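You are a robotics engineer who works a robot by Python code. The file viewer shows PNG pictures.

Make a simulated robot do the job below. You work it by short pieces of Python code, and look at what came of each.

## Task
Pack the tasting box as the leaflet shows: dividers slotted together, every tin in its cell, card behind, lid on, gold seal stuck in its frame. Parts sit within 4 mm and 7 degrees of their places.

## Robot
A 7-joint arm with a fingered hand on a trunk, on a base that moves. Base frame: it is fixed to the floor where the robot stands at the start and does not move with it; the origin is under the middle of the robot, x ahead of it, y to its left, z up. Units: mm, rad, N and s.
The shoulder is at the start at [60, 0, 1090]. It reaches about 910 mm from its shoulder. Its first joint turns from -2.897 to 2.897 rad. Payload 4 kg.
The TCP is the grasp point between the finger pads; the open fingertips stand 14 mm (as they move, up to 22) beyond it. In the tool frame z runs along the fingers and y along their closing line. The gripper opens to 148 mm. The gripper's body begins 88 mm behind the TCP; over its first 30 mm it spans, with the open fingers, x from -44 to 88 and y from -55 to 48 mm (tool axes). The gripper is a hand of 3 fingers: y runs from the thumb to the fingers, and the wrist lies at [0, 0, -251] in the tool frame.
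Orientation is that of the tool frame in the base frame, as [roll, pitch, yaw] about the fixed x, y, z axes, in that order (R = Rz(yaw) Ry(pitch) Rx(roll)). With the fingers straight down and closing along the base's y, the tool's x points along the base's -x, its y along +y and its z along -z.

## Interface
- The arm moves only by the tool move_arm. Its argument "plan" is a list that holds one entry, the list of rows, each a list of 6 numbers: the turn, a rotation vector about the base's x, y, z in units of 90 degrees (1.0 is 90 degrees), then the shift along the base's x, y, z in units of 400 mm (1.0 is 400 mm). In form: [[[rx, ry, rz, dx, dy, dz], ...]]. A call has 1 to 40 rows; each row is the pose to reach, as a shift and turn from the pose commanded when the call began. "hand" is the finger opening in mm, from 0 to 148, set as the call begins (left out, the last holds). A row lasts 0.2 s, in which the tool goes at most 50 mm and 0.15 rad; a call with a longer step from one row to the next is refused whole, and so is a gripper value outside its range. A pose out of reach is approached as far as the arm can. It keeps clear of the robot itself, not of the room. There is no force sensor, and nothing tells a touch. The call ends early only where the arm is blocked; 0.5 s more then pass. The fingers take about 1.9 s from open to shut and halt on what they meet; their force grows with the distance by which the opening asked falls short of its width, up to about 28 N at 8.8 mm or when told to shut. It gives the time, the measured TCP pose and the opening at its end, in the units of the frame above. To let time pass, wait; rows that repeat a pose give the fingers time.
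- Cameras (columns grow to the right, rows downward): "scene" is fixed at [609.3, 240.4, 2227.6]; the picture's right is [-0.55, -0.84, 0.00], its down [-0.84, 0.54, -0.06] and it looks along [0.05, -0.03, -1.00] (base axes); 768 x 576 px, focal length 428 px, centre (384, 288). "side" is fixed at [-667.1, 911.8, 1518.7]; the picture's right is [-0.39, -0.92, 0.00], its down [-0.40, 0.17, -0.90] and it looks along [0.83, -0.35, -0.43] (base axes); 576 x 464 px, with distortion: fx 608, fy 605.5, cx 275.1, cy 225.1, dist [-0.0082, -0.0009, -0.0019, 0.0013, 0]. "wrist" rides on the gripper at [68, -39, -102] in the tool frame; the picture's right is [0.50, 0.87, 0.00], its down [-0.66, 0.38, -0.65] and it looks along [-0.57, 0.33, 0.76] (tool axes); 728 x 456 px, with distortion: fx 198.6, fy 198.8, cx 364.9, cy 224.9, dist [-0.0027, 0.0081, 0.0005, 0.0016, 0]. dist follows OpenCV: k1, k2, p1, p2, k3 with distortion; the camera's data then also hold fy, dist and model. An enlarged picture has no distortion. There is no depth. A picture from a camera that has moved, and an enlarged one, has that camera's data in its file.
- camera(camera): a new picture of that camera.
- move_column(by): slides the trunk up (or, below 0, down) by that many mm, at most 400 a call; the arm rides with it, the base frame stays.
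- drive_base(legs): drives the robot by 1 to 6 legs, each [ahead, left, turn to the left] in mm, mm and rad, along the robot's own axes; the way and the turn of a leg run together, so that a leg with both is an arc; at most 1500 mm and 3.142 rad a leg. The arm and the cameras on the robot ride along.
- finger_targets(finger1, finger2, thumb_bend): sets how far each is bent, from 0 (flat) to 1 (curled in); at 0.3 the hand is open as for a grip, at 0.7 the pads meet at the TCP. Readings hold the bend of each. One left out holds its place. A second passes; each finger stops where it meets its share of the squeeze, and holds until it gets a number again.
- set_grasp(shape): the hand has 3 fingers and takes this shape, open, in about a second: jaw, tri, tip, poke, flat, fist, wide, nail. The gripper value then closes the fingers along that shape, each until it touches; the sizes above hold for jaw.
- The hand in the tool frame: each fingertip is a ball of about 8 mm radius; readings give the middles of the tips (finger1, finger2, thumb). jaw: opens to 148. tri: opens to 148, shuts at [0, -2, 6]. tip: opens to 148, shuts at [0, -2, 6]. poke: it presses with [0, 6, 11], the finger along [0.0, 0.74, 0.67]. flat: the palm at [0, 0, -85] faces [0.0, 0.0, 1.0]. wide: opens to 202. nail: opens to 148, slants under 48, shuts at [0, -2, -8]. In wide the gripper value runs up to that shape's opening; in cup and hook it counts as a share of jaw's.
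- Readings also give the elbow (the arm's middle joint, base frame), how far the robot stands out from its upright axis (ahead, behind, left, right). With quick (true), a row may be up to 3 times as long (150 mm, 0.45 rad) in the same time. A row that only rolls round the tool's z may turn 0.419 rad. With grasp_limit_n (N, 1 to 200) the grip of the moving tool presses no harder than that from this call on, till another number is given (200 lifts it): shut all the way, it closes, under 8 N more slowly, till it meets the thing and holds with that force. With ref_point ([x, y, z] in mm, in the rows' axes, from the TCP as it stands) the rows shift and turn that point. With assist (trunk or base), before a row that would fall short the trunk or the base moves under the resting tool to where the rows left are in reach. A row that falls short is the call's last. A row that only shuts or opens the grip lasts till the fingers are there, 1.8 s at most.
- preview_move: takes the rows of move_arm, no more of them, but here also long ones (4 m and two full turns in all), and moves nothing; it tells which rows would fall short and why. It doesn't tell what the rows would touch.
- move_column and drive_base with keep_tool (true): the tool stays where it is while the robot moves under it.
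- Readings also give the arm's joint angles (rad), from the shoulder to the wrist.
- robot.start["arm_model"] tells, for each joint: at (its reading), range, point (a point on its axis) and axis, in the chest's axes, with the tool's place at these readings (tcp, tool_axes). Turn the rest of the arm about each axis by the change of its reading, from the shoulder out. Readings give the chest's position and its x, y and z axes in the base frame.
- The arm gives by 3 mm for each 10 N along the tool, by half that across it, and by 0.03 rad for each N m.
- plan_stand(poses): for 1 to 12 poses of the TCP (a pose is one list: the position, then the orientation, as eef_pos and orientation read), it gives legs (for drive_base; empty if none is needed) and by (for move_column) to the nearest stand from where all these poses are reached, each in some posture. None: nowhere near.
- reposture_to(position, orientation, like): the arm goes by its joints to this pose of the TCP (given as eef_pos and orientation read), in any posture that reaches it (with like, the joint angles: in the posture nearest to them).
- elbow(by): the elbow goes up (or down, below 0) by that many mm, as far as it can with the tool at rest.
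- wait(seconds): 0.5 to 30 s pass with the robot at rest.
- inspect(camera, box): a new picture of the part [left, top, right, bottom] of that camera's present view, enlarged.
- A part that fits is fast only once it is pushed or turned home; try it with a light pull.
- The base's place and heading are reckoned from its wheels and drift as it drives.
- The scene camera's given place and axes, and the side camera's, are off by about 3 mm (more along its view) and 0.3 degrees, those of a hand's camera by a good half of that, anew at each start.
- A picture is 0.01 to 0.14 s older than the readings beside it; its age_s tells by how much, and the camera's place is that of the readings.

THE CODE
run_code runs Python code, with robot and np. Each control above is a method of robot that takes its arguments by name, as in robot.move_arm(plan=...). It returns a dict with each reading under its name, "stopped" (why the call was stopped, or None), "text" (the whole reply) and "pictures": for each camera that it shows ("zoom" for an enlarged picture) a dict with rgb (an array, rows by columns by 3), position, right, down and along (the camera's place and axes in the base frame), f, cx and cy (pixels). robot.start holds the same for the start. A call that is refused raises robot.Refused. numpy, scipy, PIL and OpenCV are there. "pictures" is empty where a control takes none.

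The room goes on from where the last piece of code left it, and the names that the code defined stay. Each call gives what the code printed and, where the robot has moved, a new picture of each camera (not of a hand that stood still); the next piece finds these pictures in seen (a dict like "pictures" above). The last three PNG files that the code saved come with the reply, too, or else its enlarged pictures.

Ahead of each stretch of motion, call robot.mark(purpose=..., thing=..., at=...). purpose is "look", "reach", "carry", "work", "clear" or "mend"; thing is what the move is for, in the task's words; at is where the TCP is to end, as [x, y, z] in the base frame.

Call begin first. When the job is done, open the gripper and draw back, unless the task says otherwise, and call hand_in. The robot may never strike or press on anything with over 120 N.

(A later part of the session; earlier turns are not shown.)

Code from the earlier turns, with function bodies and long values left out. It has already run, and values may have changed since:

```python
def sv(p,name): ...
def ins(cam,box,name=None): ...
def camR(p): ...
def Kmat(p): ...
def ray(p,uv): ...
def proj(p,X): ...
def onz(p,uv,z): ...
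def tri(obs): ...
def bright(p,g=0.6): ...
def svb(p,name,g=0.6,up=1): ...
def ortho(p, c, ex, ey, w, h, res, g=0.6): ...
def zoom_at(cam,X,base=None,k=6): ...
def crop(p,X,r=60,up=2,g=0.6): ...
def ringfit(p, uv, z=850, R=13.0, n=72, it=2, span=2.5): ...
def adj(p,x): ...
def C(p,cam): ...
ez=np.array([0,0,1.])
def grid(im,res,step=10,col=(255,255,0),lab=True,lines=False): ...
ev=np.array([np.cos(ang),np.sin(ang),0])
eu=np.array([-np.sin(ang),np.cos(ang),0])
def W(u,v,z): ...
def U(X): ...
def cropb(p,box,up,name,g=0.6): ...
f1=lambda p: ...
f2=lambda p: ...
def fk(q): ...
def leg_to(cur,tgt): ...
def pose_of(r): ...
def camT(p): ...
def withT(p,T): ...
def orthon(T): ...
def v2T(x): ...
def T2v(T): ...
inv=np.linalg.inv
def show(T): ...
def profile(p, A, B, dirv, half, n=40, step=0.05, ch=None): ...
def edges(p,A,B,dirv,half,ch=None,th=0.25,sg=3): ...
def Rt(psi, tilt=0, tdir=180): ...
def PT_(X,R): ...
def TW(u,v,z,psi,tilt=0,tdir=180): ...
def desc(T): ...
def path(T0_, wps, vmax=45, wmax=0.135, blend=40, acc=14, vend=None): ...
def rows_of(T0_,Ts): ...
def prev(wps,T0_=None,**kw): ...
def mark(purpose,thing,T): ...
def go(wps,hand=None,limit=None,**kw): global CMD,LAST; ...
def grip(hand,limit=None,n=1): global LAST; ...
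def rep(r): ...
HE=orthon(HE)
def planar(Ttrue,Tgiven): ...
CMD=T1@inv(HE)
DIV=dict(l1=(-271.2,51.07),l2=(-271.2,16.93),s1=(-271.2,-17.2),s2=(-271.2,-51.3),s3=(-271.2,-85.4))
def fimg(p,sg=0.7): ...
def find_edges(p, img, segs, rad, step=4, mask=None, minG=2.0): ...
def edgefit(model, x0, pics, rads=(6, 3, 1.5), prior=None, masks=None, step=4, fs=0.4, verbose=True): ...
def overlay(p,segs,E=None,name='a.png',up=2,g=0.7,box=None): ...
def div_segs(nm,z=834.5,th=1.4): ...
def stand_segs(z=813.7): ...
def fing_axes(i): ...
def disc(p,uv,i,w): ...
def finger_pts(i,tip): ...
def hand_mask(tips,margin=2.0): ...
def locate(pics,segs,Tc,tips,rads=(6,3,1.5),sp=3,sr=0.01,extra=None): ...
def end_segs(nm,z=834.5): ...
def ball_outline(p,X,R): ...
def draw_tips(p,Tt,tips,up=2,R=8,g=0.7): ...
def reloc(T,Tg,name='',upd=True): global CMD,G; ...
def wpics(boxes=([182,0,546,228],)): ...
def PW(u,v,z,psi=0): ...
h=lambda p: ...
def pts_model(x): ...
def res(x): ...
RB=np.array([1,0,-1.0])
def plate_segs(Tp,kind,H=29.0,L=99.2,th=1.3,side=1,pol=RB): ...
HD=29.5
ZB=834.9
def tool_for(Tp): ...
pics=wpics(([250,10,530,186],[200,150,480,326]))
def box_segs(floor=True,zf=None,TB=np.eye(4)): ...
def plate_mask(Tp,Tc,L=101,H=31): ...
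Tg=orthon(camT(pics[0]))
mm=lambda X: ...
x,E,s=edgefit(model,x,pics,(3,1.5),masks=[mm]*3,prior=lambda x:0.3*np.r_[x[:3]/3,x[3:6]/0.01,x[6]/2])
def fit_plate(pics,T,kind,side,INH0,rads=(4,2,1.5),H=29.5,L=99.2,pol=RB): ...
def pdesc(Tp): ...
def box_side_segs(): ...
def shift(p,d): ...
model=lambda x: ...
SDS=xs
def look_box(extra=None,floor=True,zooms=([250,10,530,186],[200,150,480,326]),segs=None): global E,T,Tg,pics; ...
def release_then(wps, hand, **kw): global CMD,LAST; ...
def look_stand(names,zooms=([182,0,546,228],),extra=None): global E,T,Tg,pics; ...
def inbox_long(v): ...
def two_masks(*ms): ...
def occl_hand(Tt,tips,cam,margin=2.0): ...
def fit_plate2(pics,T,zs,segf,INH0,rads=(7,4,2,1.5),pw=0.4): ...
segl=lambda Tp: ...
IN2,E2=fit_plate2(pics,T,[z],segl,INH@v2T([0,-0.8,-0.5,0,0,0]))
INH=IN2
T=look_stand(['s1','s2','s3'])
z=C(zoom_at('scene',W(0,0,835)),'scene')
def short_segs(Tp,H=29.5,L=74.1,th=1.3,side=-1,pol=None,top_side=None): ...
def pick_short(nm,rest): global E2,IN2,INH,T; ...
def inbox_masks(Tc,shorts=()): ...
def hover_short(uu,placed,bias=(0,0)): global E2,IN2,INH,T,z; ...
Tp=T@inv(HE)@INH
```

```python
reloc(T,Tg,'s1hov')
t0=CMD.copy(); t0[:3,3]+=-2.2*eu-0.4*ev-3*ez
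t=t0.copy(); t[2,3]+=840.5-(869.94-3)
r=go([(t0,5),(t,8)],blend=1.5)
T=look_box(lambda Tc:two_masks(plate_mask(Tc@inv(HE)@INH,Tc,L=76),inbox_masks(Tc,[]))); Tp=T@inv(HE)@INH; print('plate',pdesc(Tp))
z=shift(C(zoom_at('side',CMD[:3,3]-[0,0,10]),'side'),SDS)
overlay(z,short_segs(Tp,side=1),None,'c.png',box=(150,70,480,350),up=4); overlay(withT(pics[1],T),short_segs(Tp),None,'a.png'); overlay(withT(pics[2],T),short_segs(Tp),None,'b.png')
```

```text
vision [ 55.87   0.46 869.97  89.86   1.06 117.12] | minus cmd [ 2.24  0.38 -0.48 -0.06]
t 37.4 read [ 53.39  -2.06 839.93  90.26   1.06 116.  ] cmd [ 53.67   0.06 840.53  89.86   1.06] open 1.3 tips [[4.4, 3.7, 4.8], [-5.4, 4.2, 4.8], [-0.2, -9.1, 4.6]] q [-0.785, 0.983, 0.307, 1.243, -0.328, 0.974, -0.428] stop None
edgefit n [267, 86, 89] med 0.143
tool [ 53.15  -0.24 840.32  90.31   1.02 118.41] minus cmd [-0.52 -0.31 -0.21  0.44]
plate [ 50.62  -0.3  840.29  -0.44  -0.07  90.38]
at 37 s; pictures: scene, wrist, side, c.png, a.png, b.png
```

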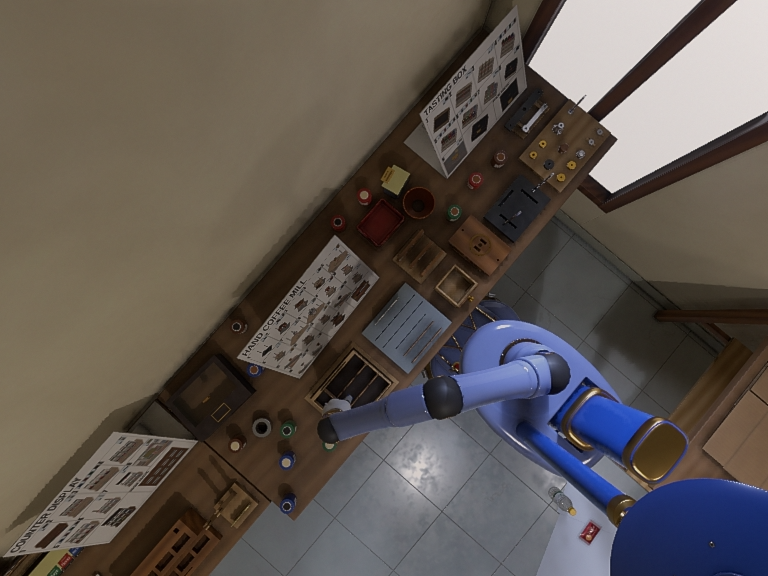

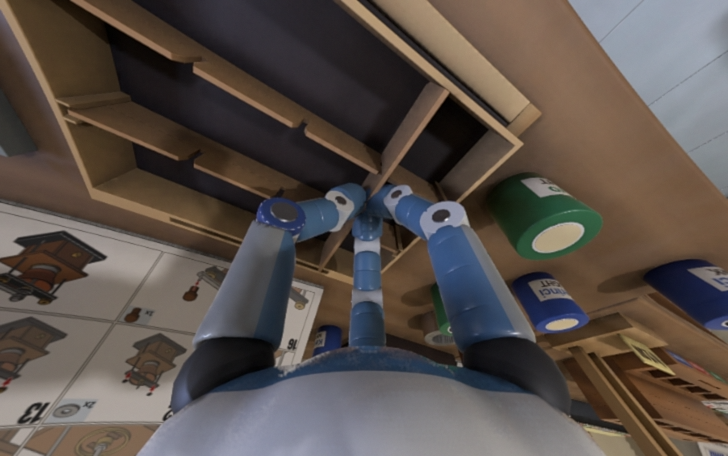

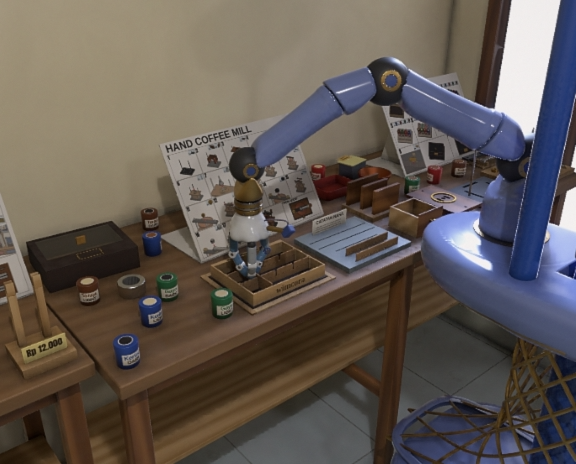

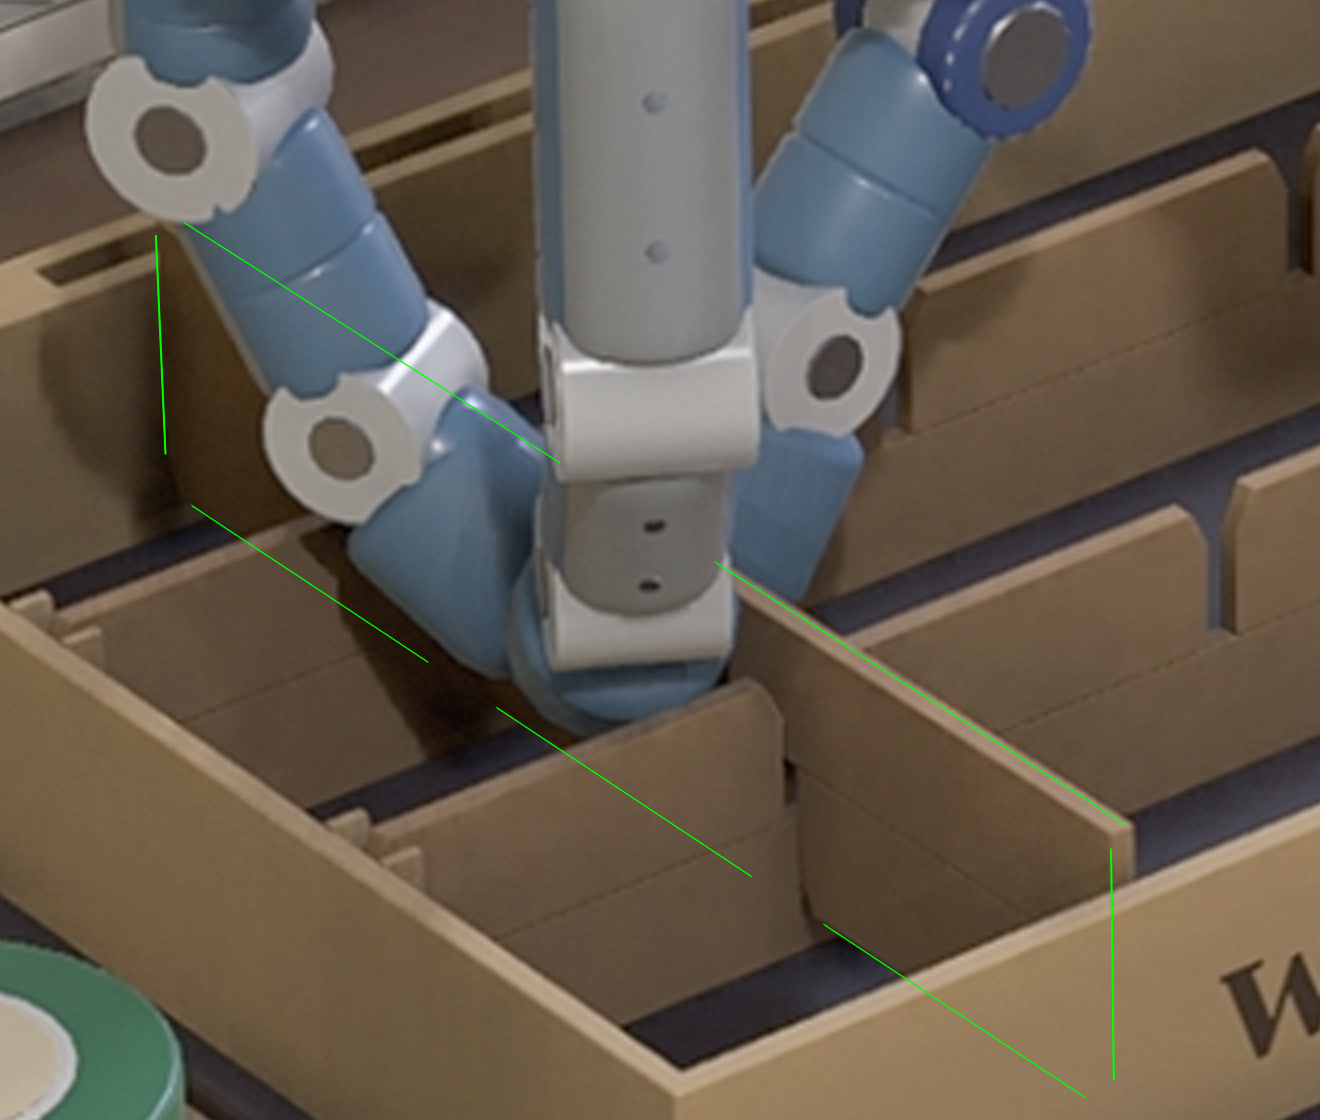

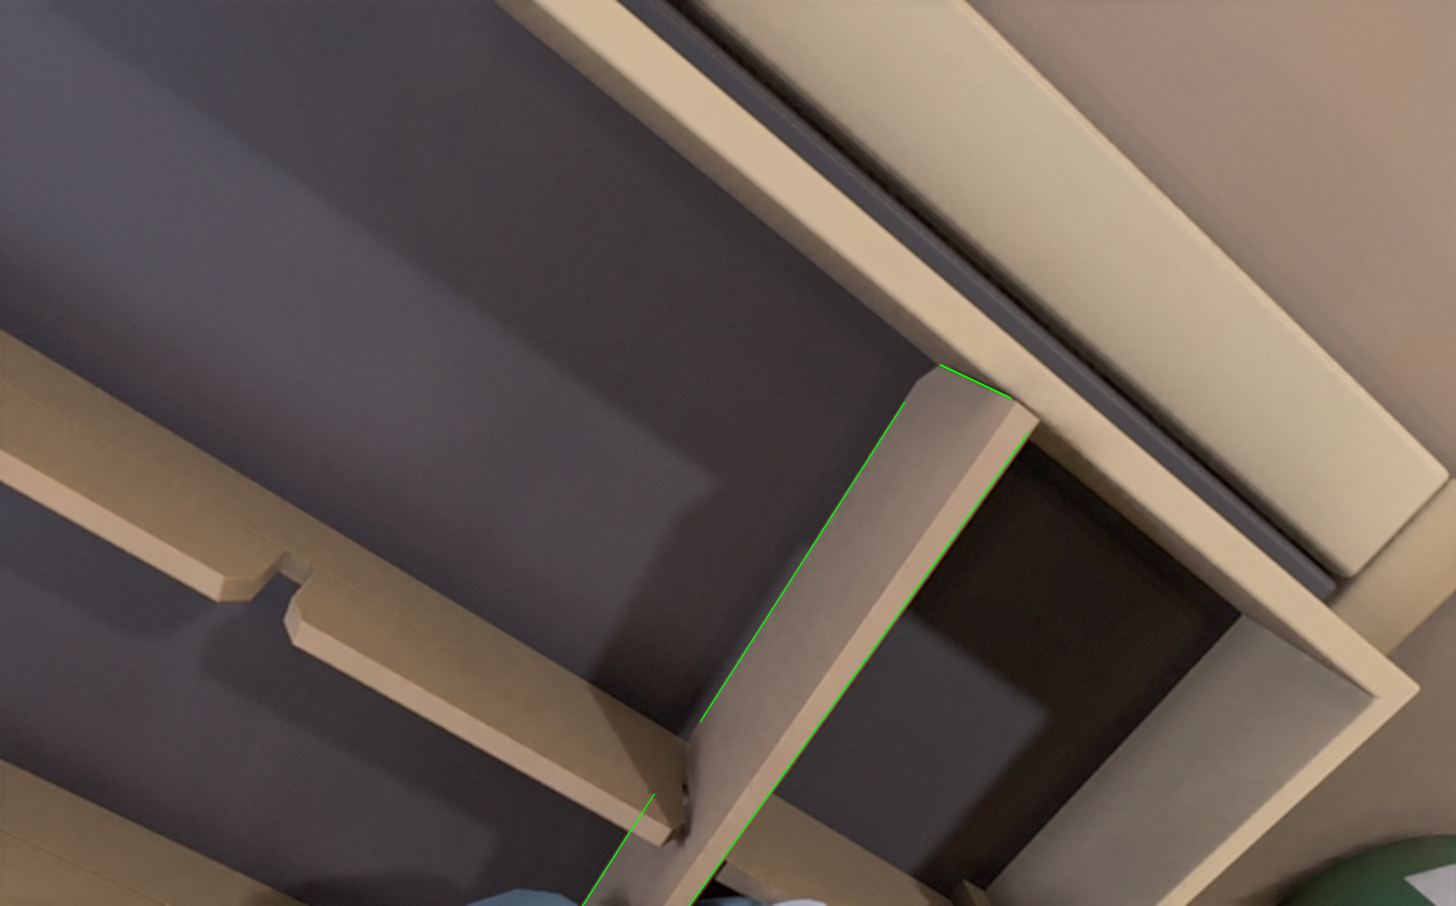

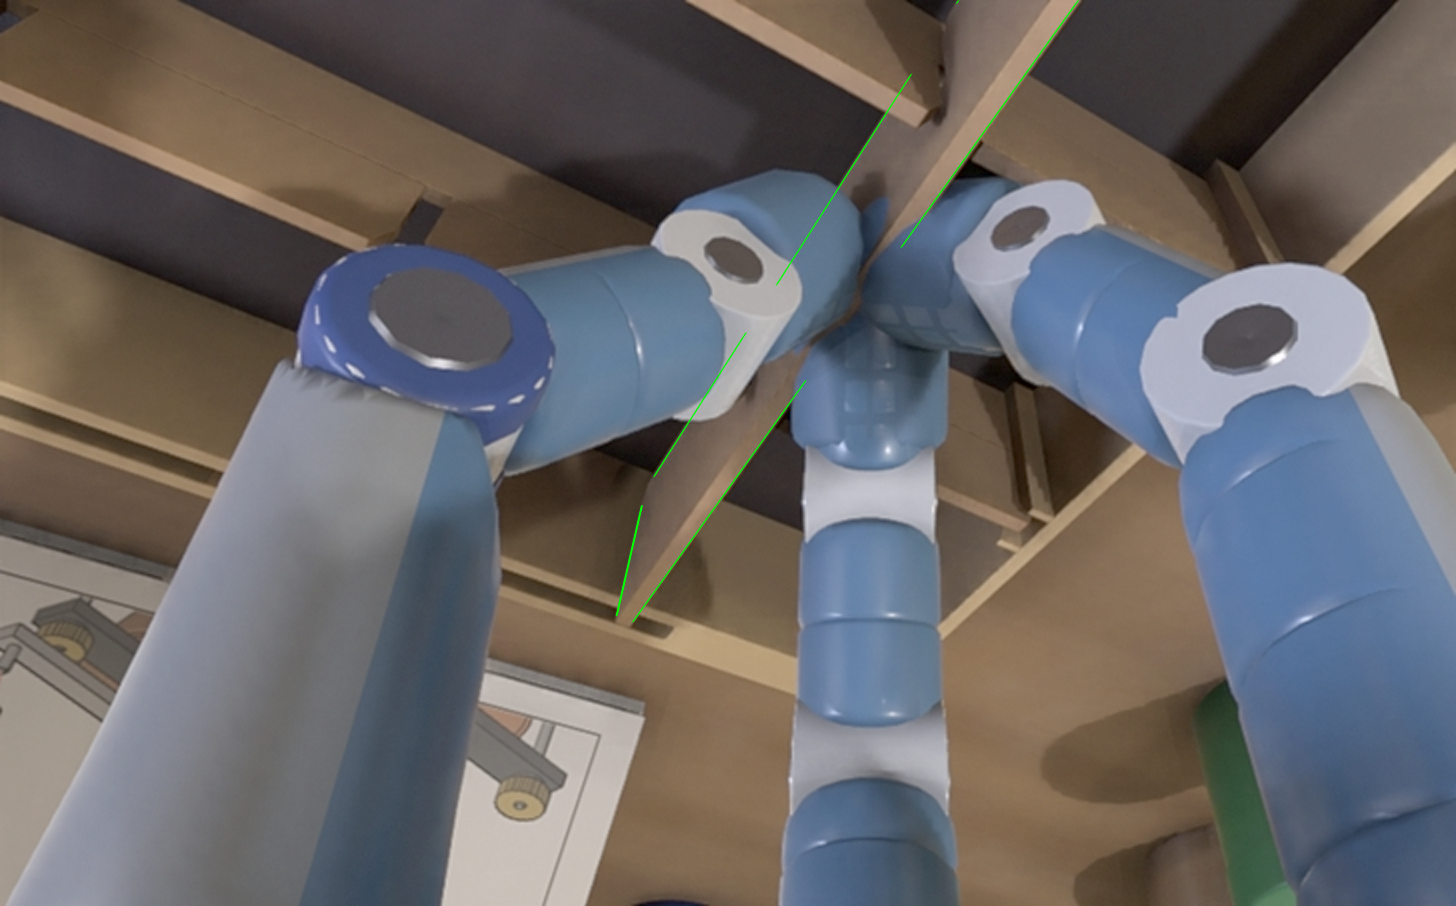

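```python
reloc(T,Tg,'s1low')
mark('clear','short divider',CMD)
r=grip(8)
T=look_box(lambda Tc:inbox_masks(Tc,[51])); 
z=shift(C(zoom_at('side',CMD[:3,3]-[0,0,10]),'side'),SDS); Tp=PW(51,0,834.8,90)
overlay(z,short_segs(Tp,side=1),None,'c.png',box=(150,70,480,350),up=4); overlay(withT(pics[1],T),short_segs(Tp),None,'a.png')
```

```text
vision [ 53.15  -0.24 840.32  90.31   1.02 118.41] | minus cmd [-0.52 -0.31 -0.21  0.44]
t 38.4 read [ 51.81  -0.12 840.65  90.26   1.06 116.  ] cmd [ 53.15  -0.24 840.32  90.31   1.02] open 6.7 tips [[7.0, 4.9, 5.4], [-8.3, 5.2, 5.3], [0.4, -11.1, 6.4]] q [-0.785, 0.983, 0.309, 1.243, -0.33, 0.974, -0.428] stop None
edgefit n [271, 87, 91] med 0.142
tool [ 53.11  -0.19 840.39  90.3    1.03 118.8 ] minus cmd [-0.05  0.06  0.06 -0.01]
at 38 s; pictures: scene, wrist, side, c.png, a.png
```

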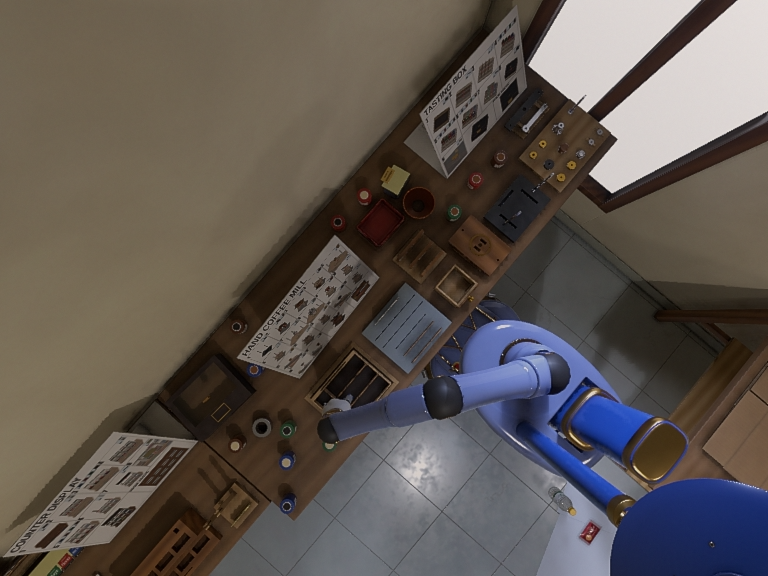

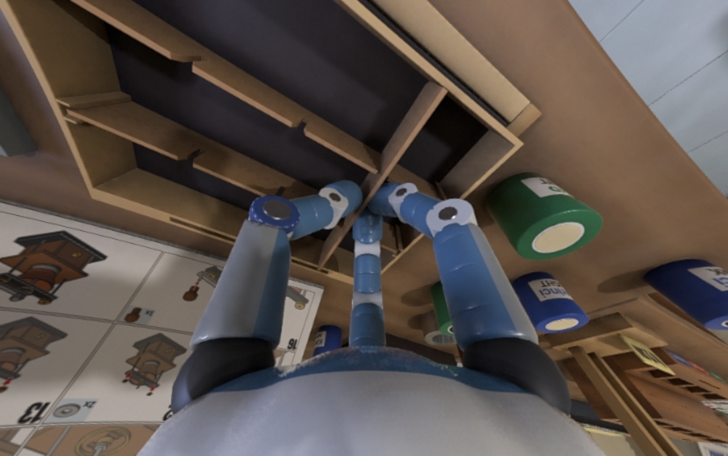

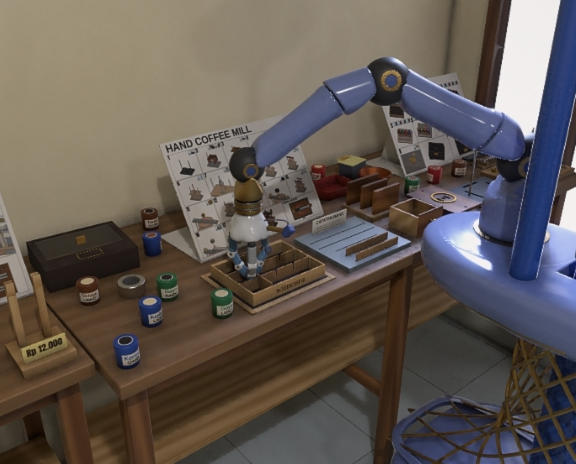

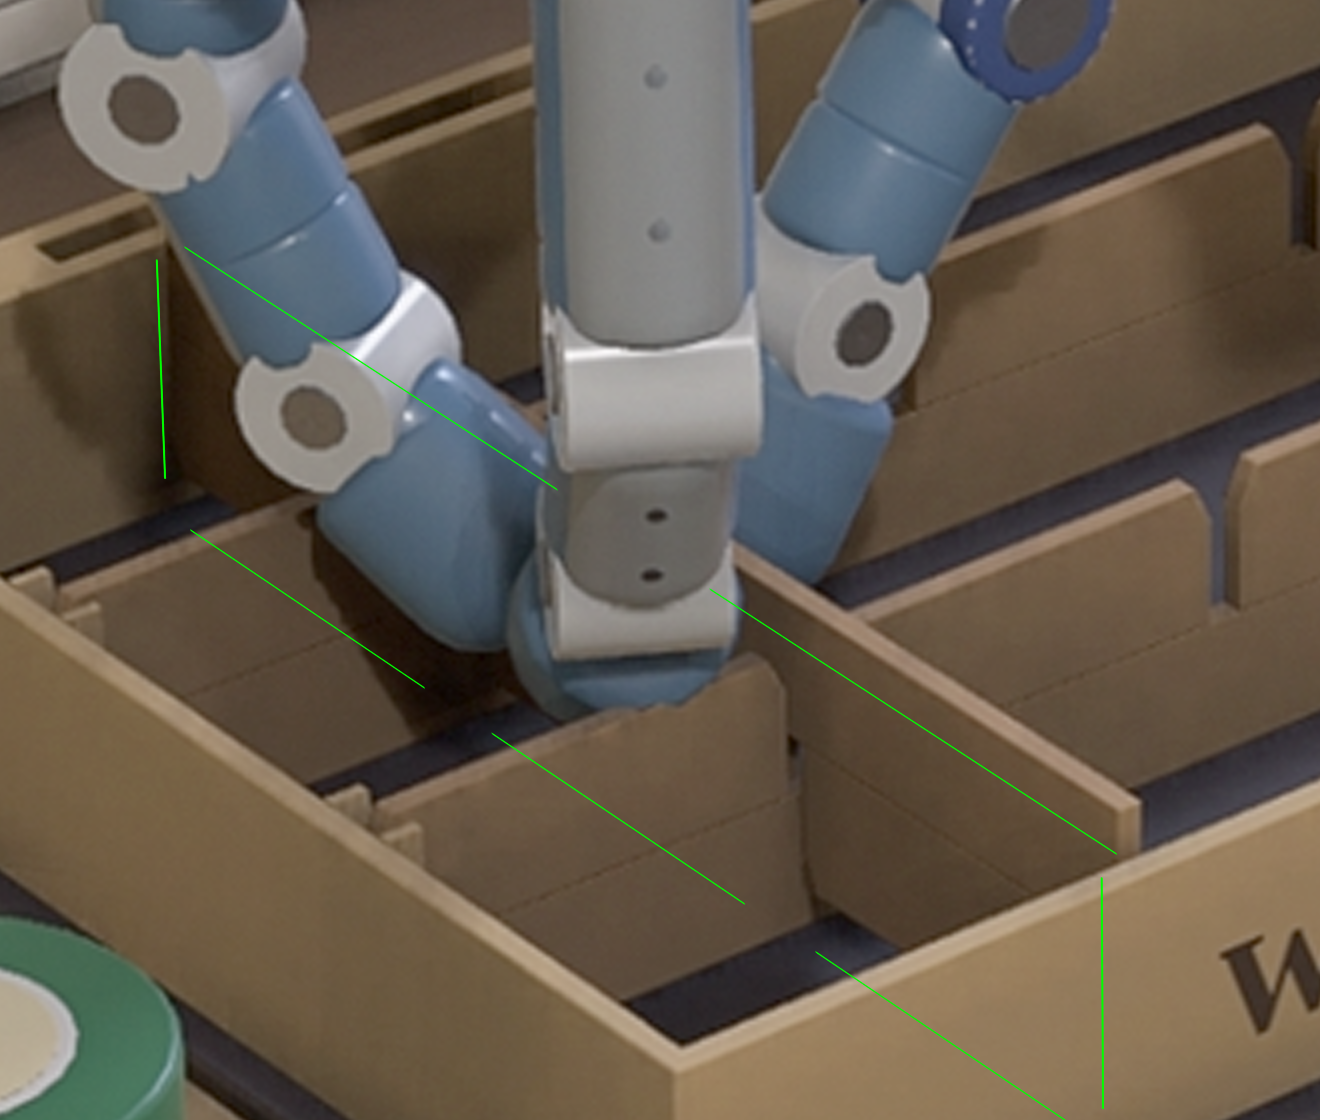

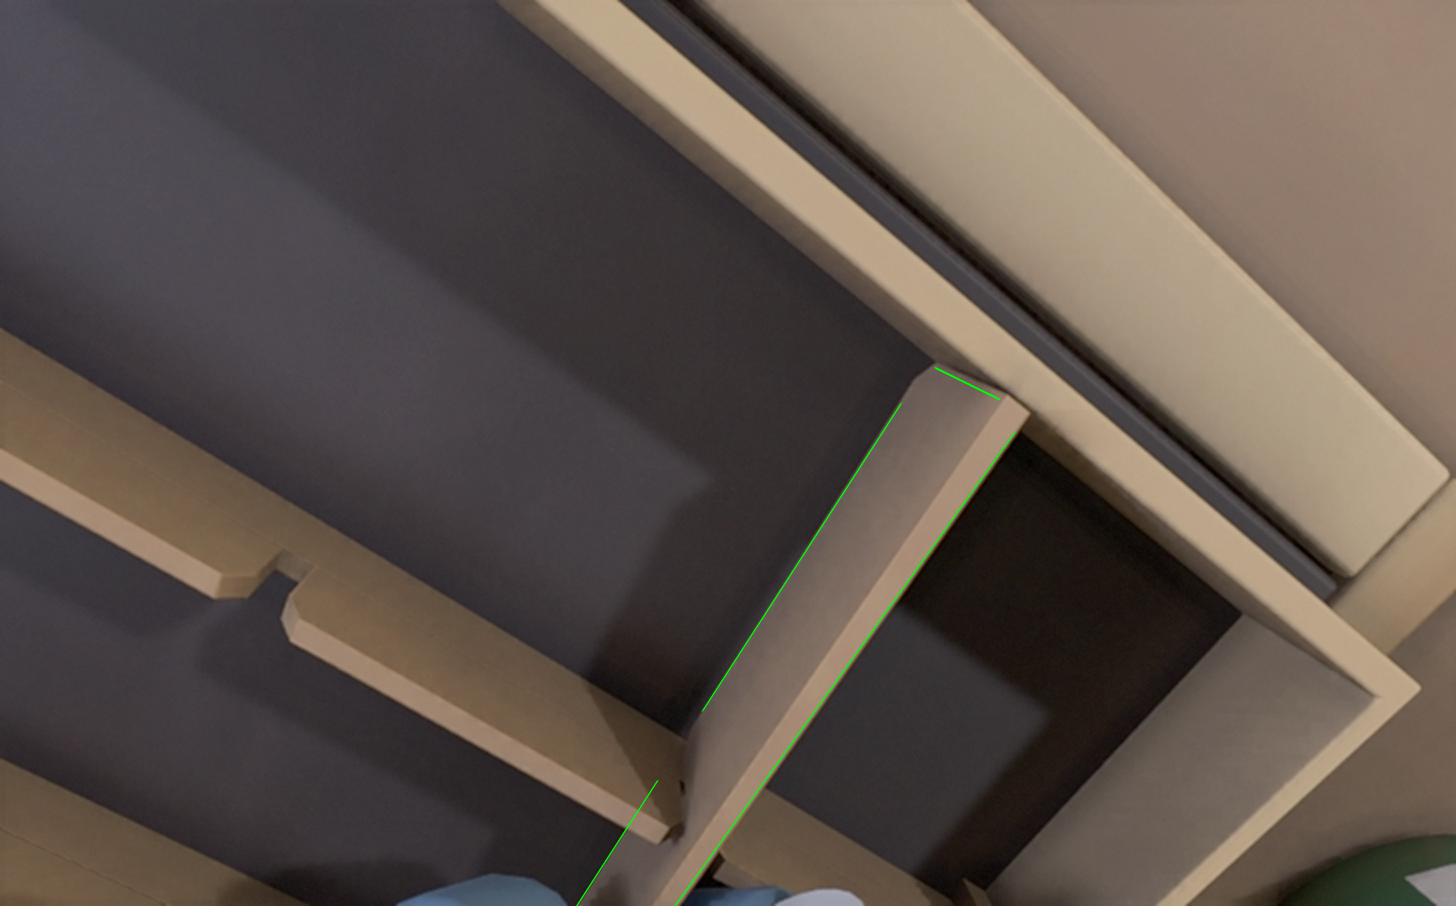

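```python
t=CMD.copy(); t[2,3]+=14; t[:3,3]+=0.7*eu
r=go([(t,4)],hand=14)
T=look_box(lambda Tc:inbox_masks(Tc,[51])); 
z=shift(C(zoom_at('side',W(51,0,835)),'side'),SDS); Tp=PW(51,0,834.8,90)
overlay(z,short_segs(Tp,side=1),None,'c.png',box=(130,70,480,350),up=4); overlay(withT(pics[1],T),short_segs(Tp),None,'a.png')
```

```text
t 39.6 read [ 55.45  -0.14 853.15  90.26   0.95 118.99] cmd [ 53.85  -0.24 854.32  90.31   1.02] open 14.7 tips [[11.8, 7.5, 5.1], [-11.8, 6.8, 4.9], [0.8, -15.1, 5.8]] q [-0.785, 0.965, 0.312, 1.23, -0.325, 1.002, -0.431] stop None
edgefit n [273, 91, 99] med 0.141
tool [ 54.92   0.46 854.18  90.31   0.99 121.98] minus cmd [ 1.07  0.7  -0.14  0.  ]
at 40 s; pictures: scene, wrist, side, c.png, a.png
```

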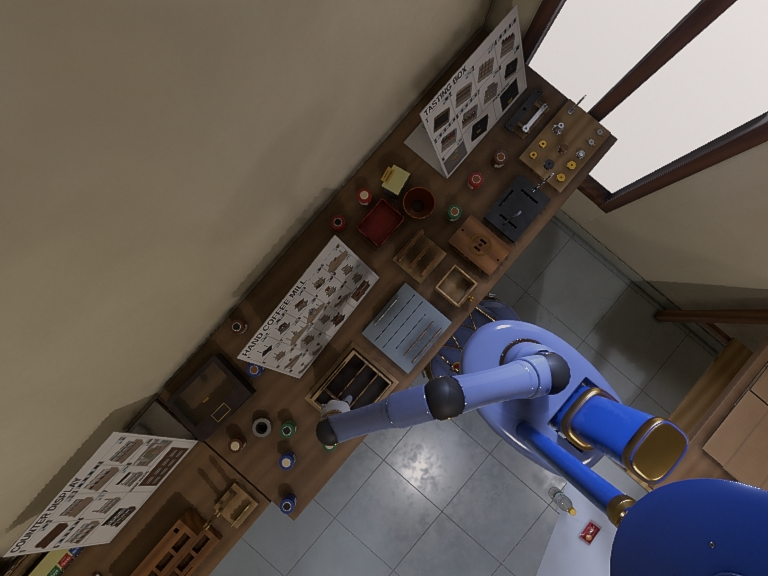

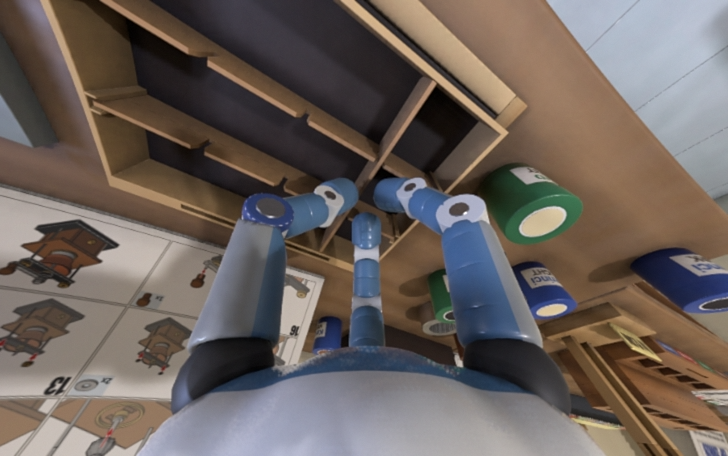

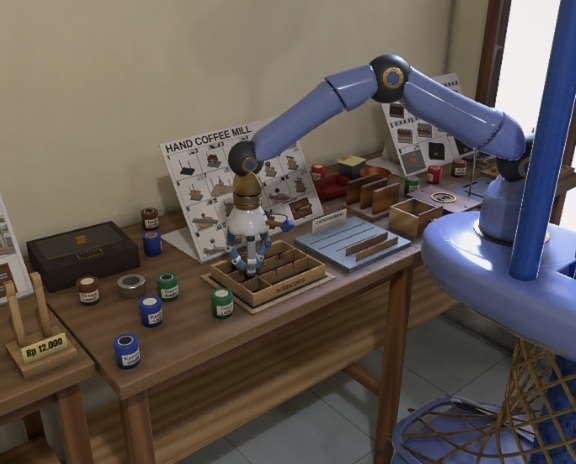

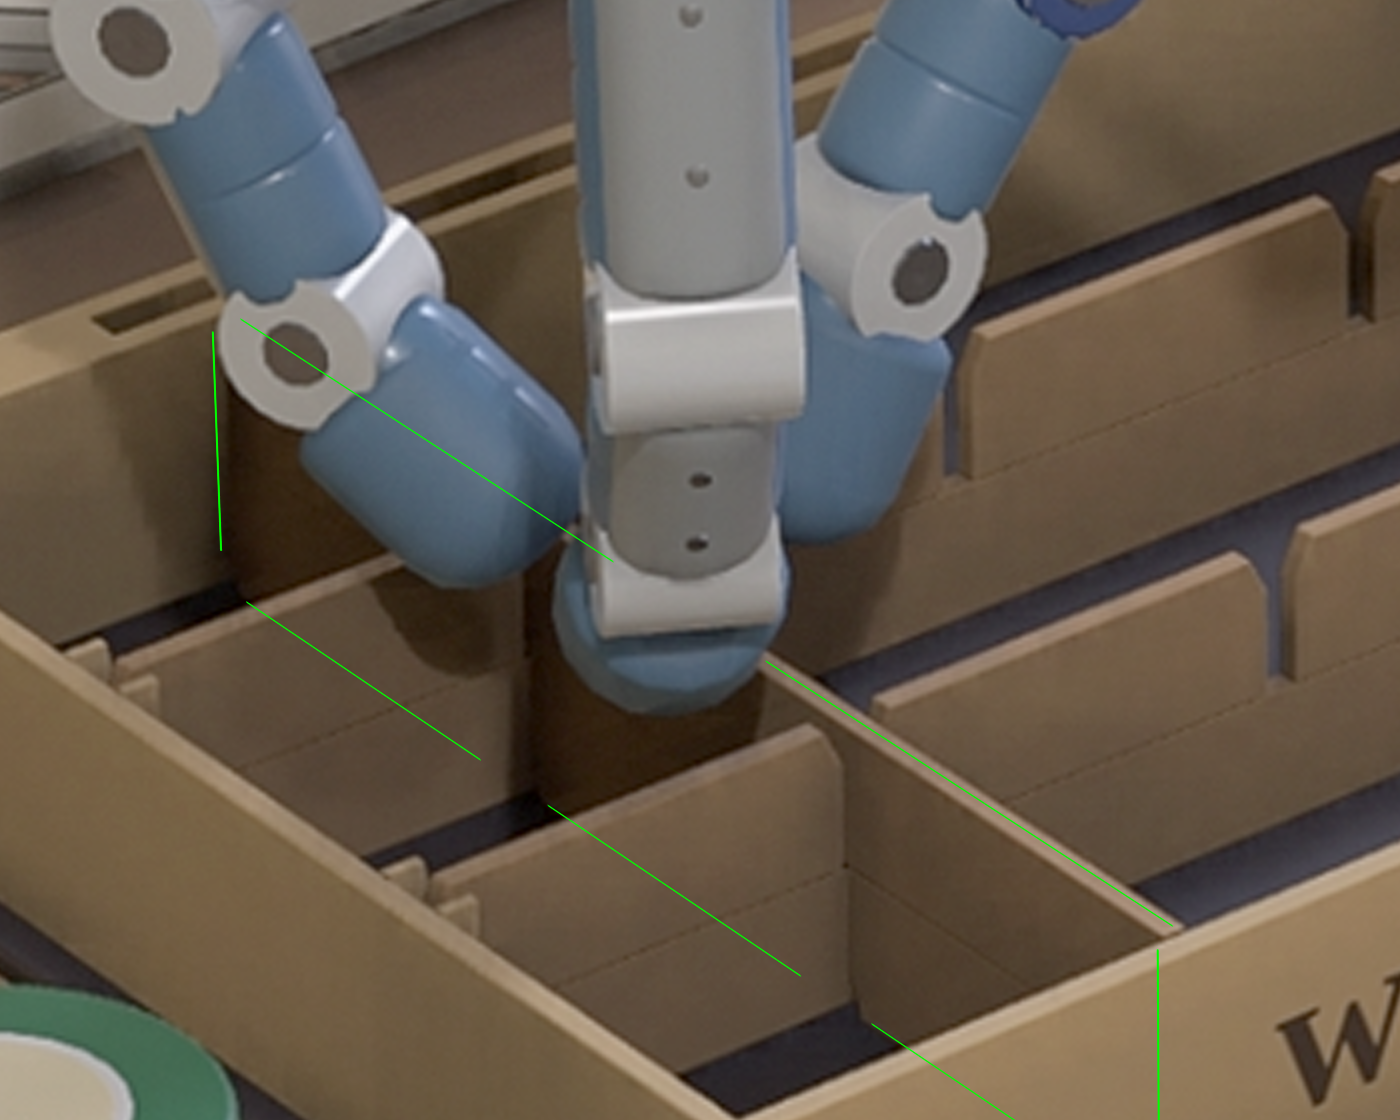

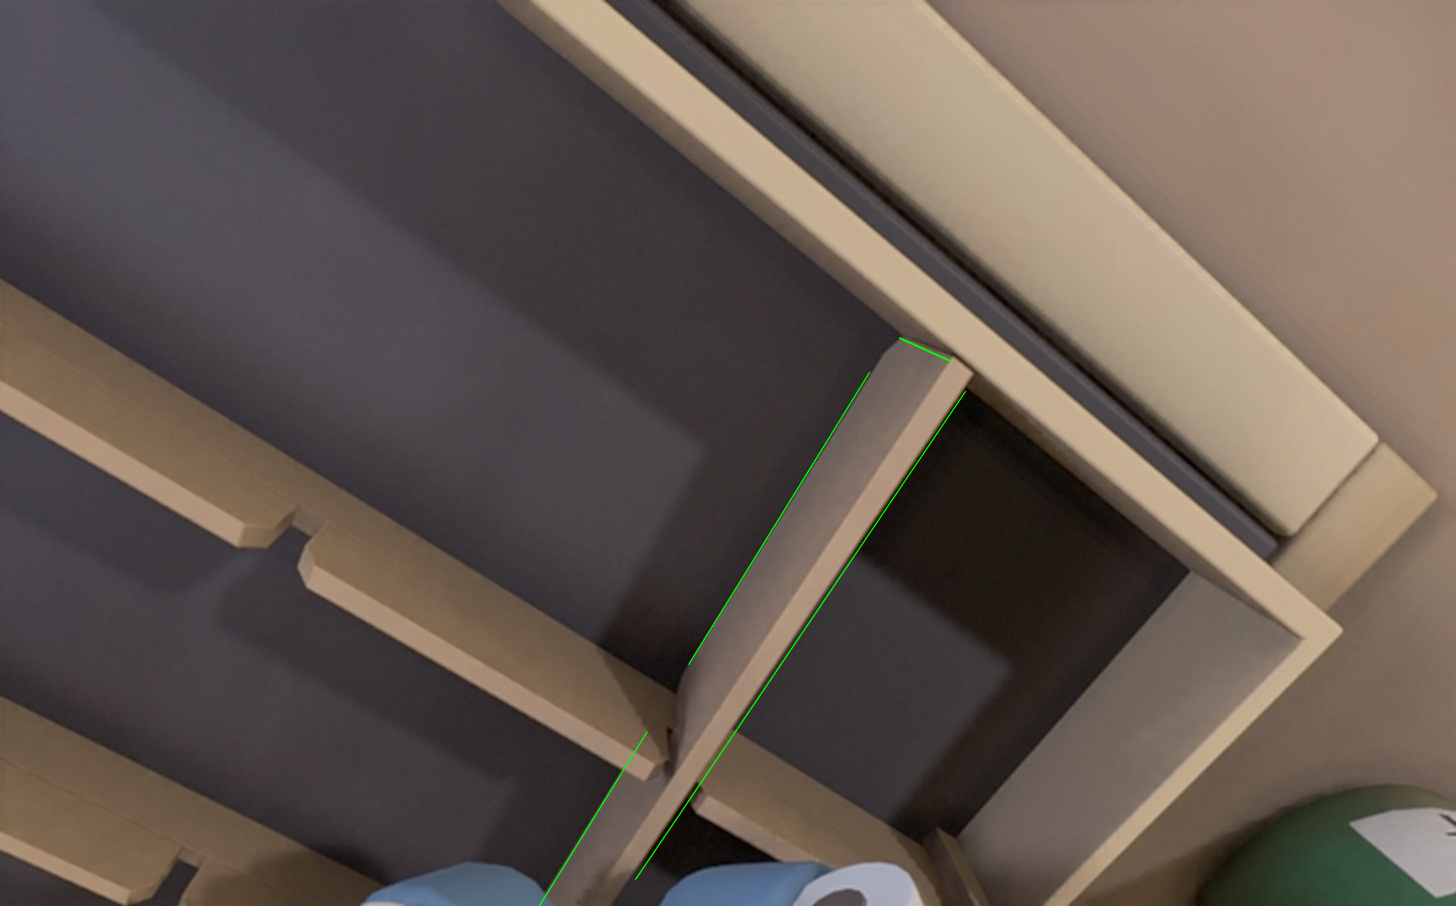

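```python
def to_short(nm,names):
    global T
    reloc(T,Tg,'sdone')
    u,v=DIV[nm]; mark('reach','short divider',TW(u,v+2.8,835.8,0)); c=desc(CMD)
    go([(TW(c[0],c[1],876,c[3]),30),(TW(u+1.5,v+2.8,878,0),45),(TW(u+1.5,v+2.8,860,0),20)],blend=[14,14],hand=20)
    T=look_stand(names)
    overlay(withT(pics[0],T),sum([div_segs(n) for n in names],[])+stand_segs(),E[0],'d.png',box=(120,0,600,320),up=3)
to_short('s2',['s2','s3'])
```

```text
vision [ 54.92   0.46 854.18  90.31   0.99 121.98] | minus cmd [ 1.07  0.7  -0.14  0.  ]
t 43.2 read [-272.46  -49.72  859.33   -0.28    0.29  -97.04] cmd [-269.7  -48.5  860.     0.     0. ] open 21.5 tips [[14.7, 9.0, 5.3], [-15.0, 8.4, 4.8], [-0.1, -17.1, 6.0]] q [-0.536, 0.365, -0.073, 2.353, 0.072, 0.424, 0.405] stop None
edgefit n [221, 130] med 0.228
tool [-274.08  -50.34  860.15   -0.27    0.2  -139.53] minus cmd [-4.38 -1.84  0.15 -0.27]
at 43 s; pictures: scene, wrist, side, d.png
```

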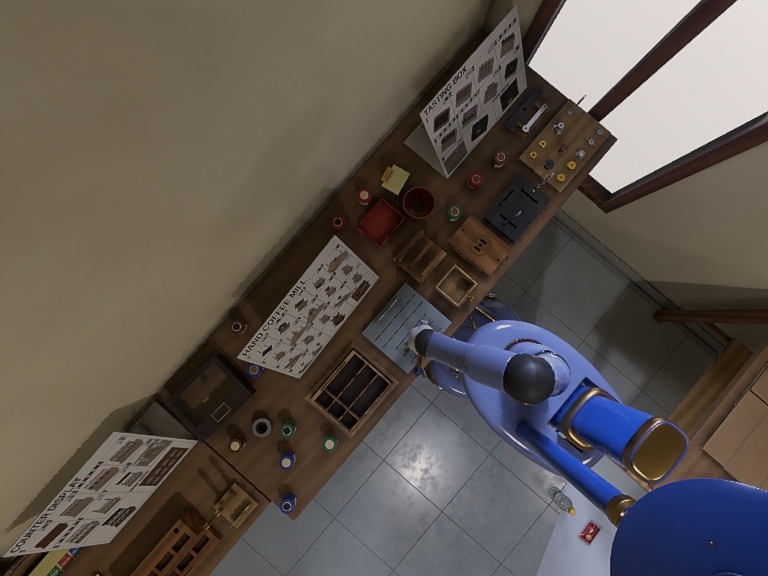

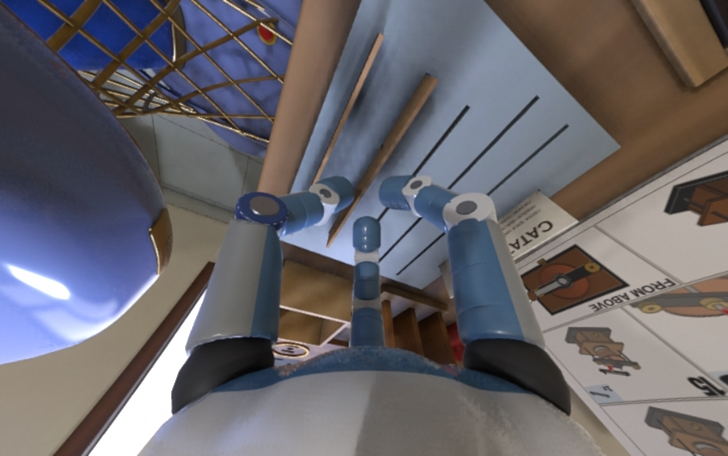

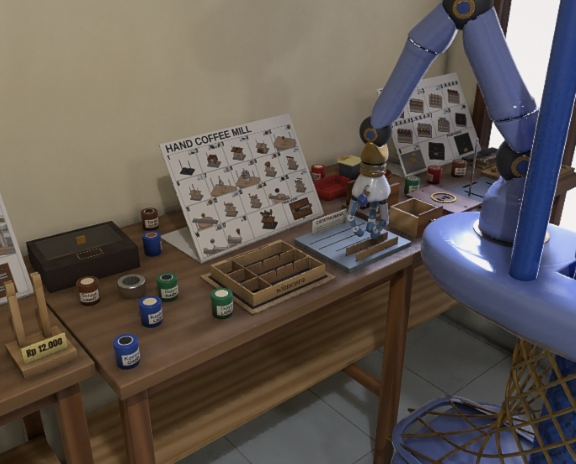

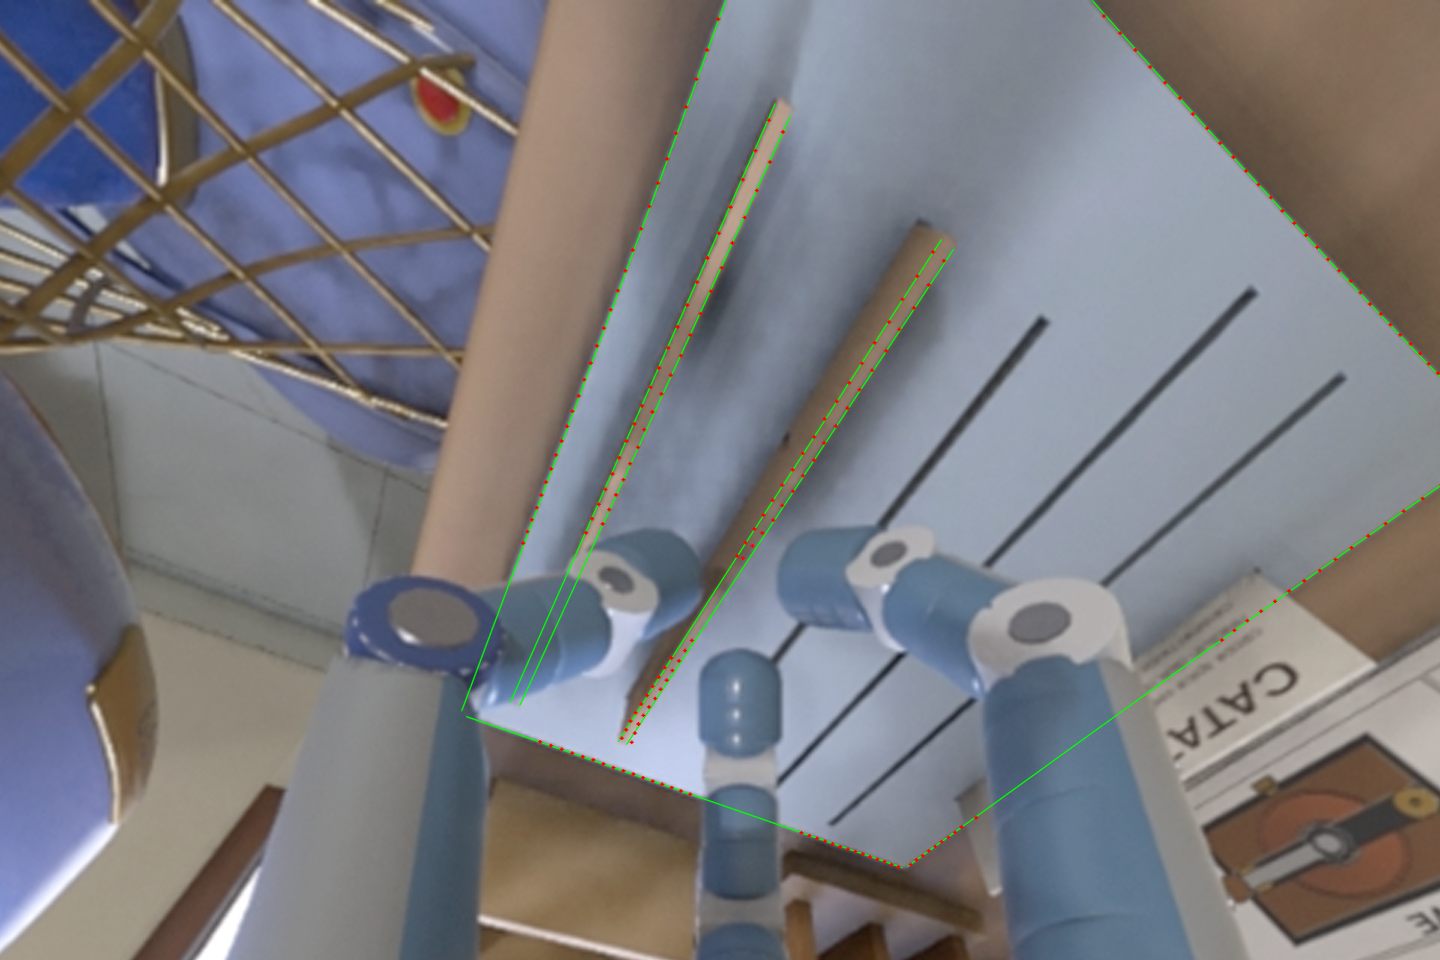

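```python
pick_short('s2',['s3'])
```

```text
vision [-274.08  -50.34  860.15   -0.27    0.2  -139.53] | minus cmd [-4.38 -1.84  0.15 -0.27]
t 44.2 read [-272.42  -48.75  834.7     0.24    0.45   15.  ] cmd [-271.2  -48.7  835.6    0.     0. ] open 21.5 tips [[14.7, 9.0, 5.3], [-15.0, 8.4, 4.8], [-0.1, -17.1, 6.0]] q [-0.534, 0.447, -0.063, 2.337, 0.077, 0.367, 0.4] stop None
edgefit n [203, 96] med 0.27
tool [-270.61  -48.51  835.83    0.21    0.35   45.61] minus cmd [0.59 0.19 0.23 0.21]
vision [-270.61  -48.51  835.83    0.21    0.35   45.61] | minus cmd [0.59 0.19 0.23 0.21]
t 45.5 read [-272.23  -49.05  834.3     0.24    0.45   15.  ] cmd [-270.61  -48.51  835.83    0.21    0.35] open 5.1 tips [[6.3, 5.0, 5.6], [-10.3, 6.3, 4.8], [0.2, -11.2, 5.6]] q [-0.534, 0.447, -0.063, 2.337, 0.077, 0.367, 0.4] stop None
t 46.5 read [-273.46  -49.49  859.5     0.24    0.33   10.38] cmd [-270.61  -48.51  859.83    0.21    0.35] open 5.1 tips [[4.8, 4.2, 5.1], [-4.6, 3.6, 2.9], [-0.8, -8.2, 5.0]] q [-0.545, 0.372, -0.073, 2.337, 0.065, 0.44, 0.41] stop None
edgefit n [168, 81, 27] med 0.24
tool [-271.08  -49.23  860.19    0.26    0.3    68.24] minus cmd [-0.46 -0.71  0.35  0.05]
edgefit n [78, 43, 37] med 0.118
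plate moved in hand [ 0.98 -0.51 -0.14] [0.41 0.24 0.18]
plate [-272.94  -51.52  859.71    0.55    0.21    0.23]
at 46 s; pictures: scene, wrist, side, a.png, b.png, c.png
```

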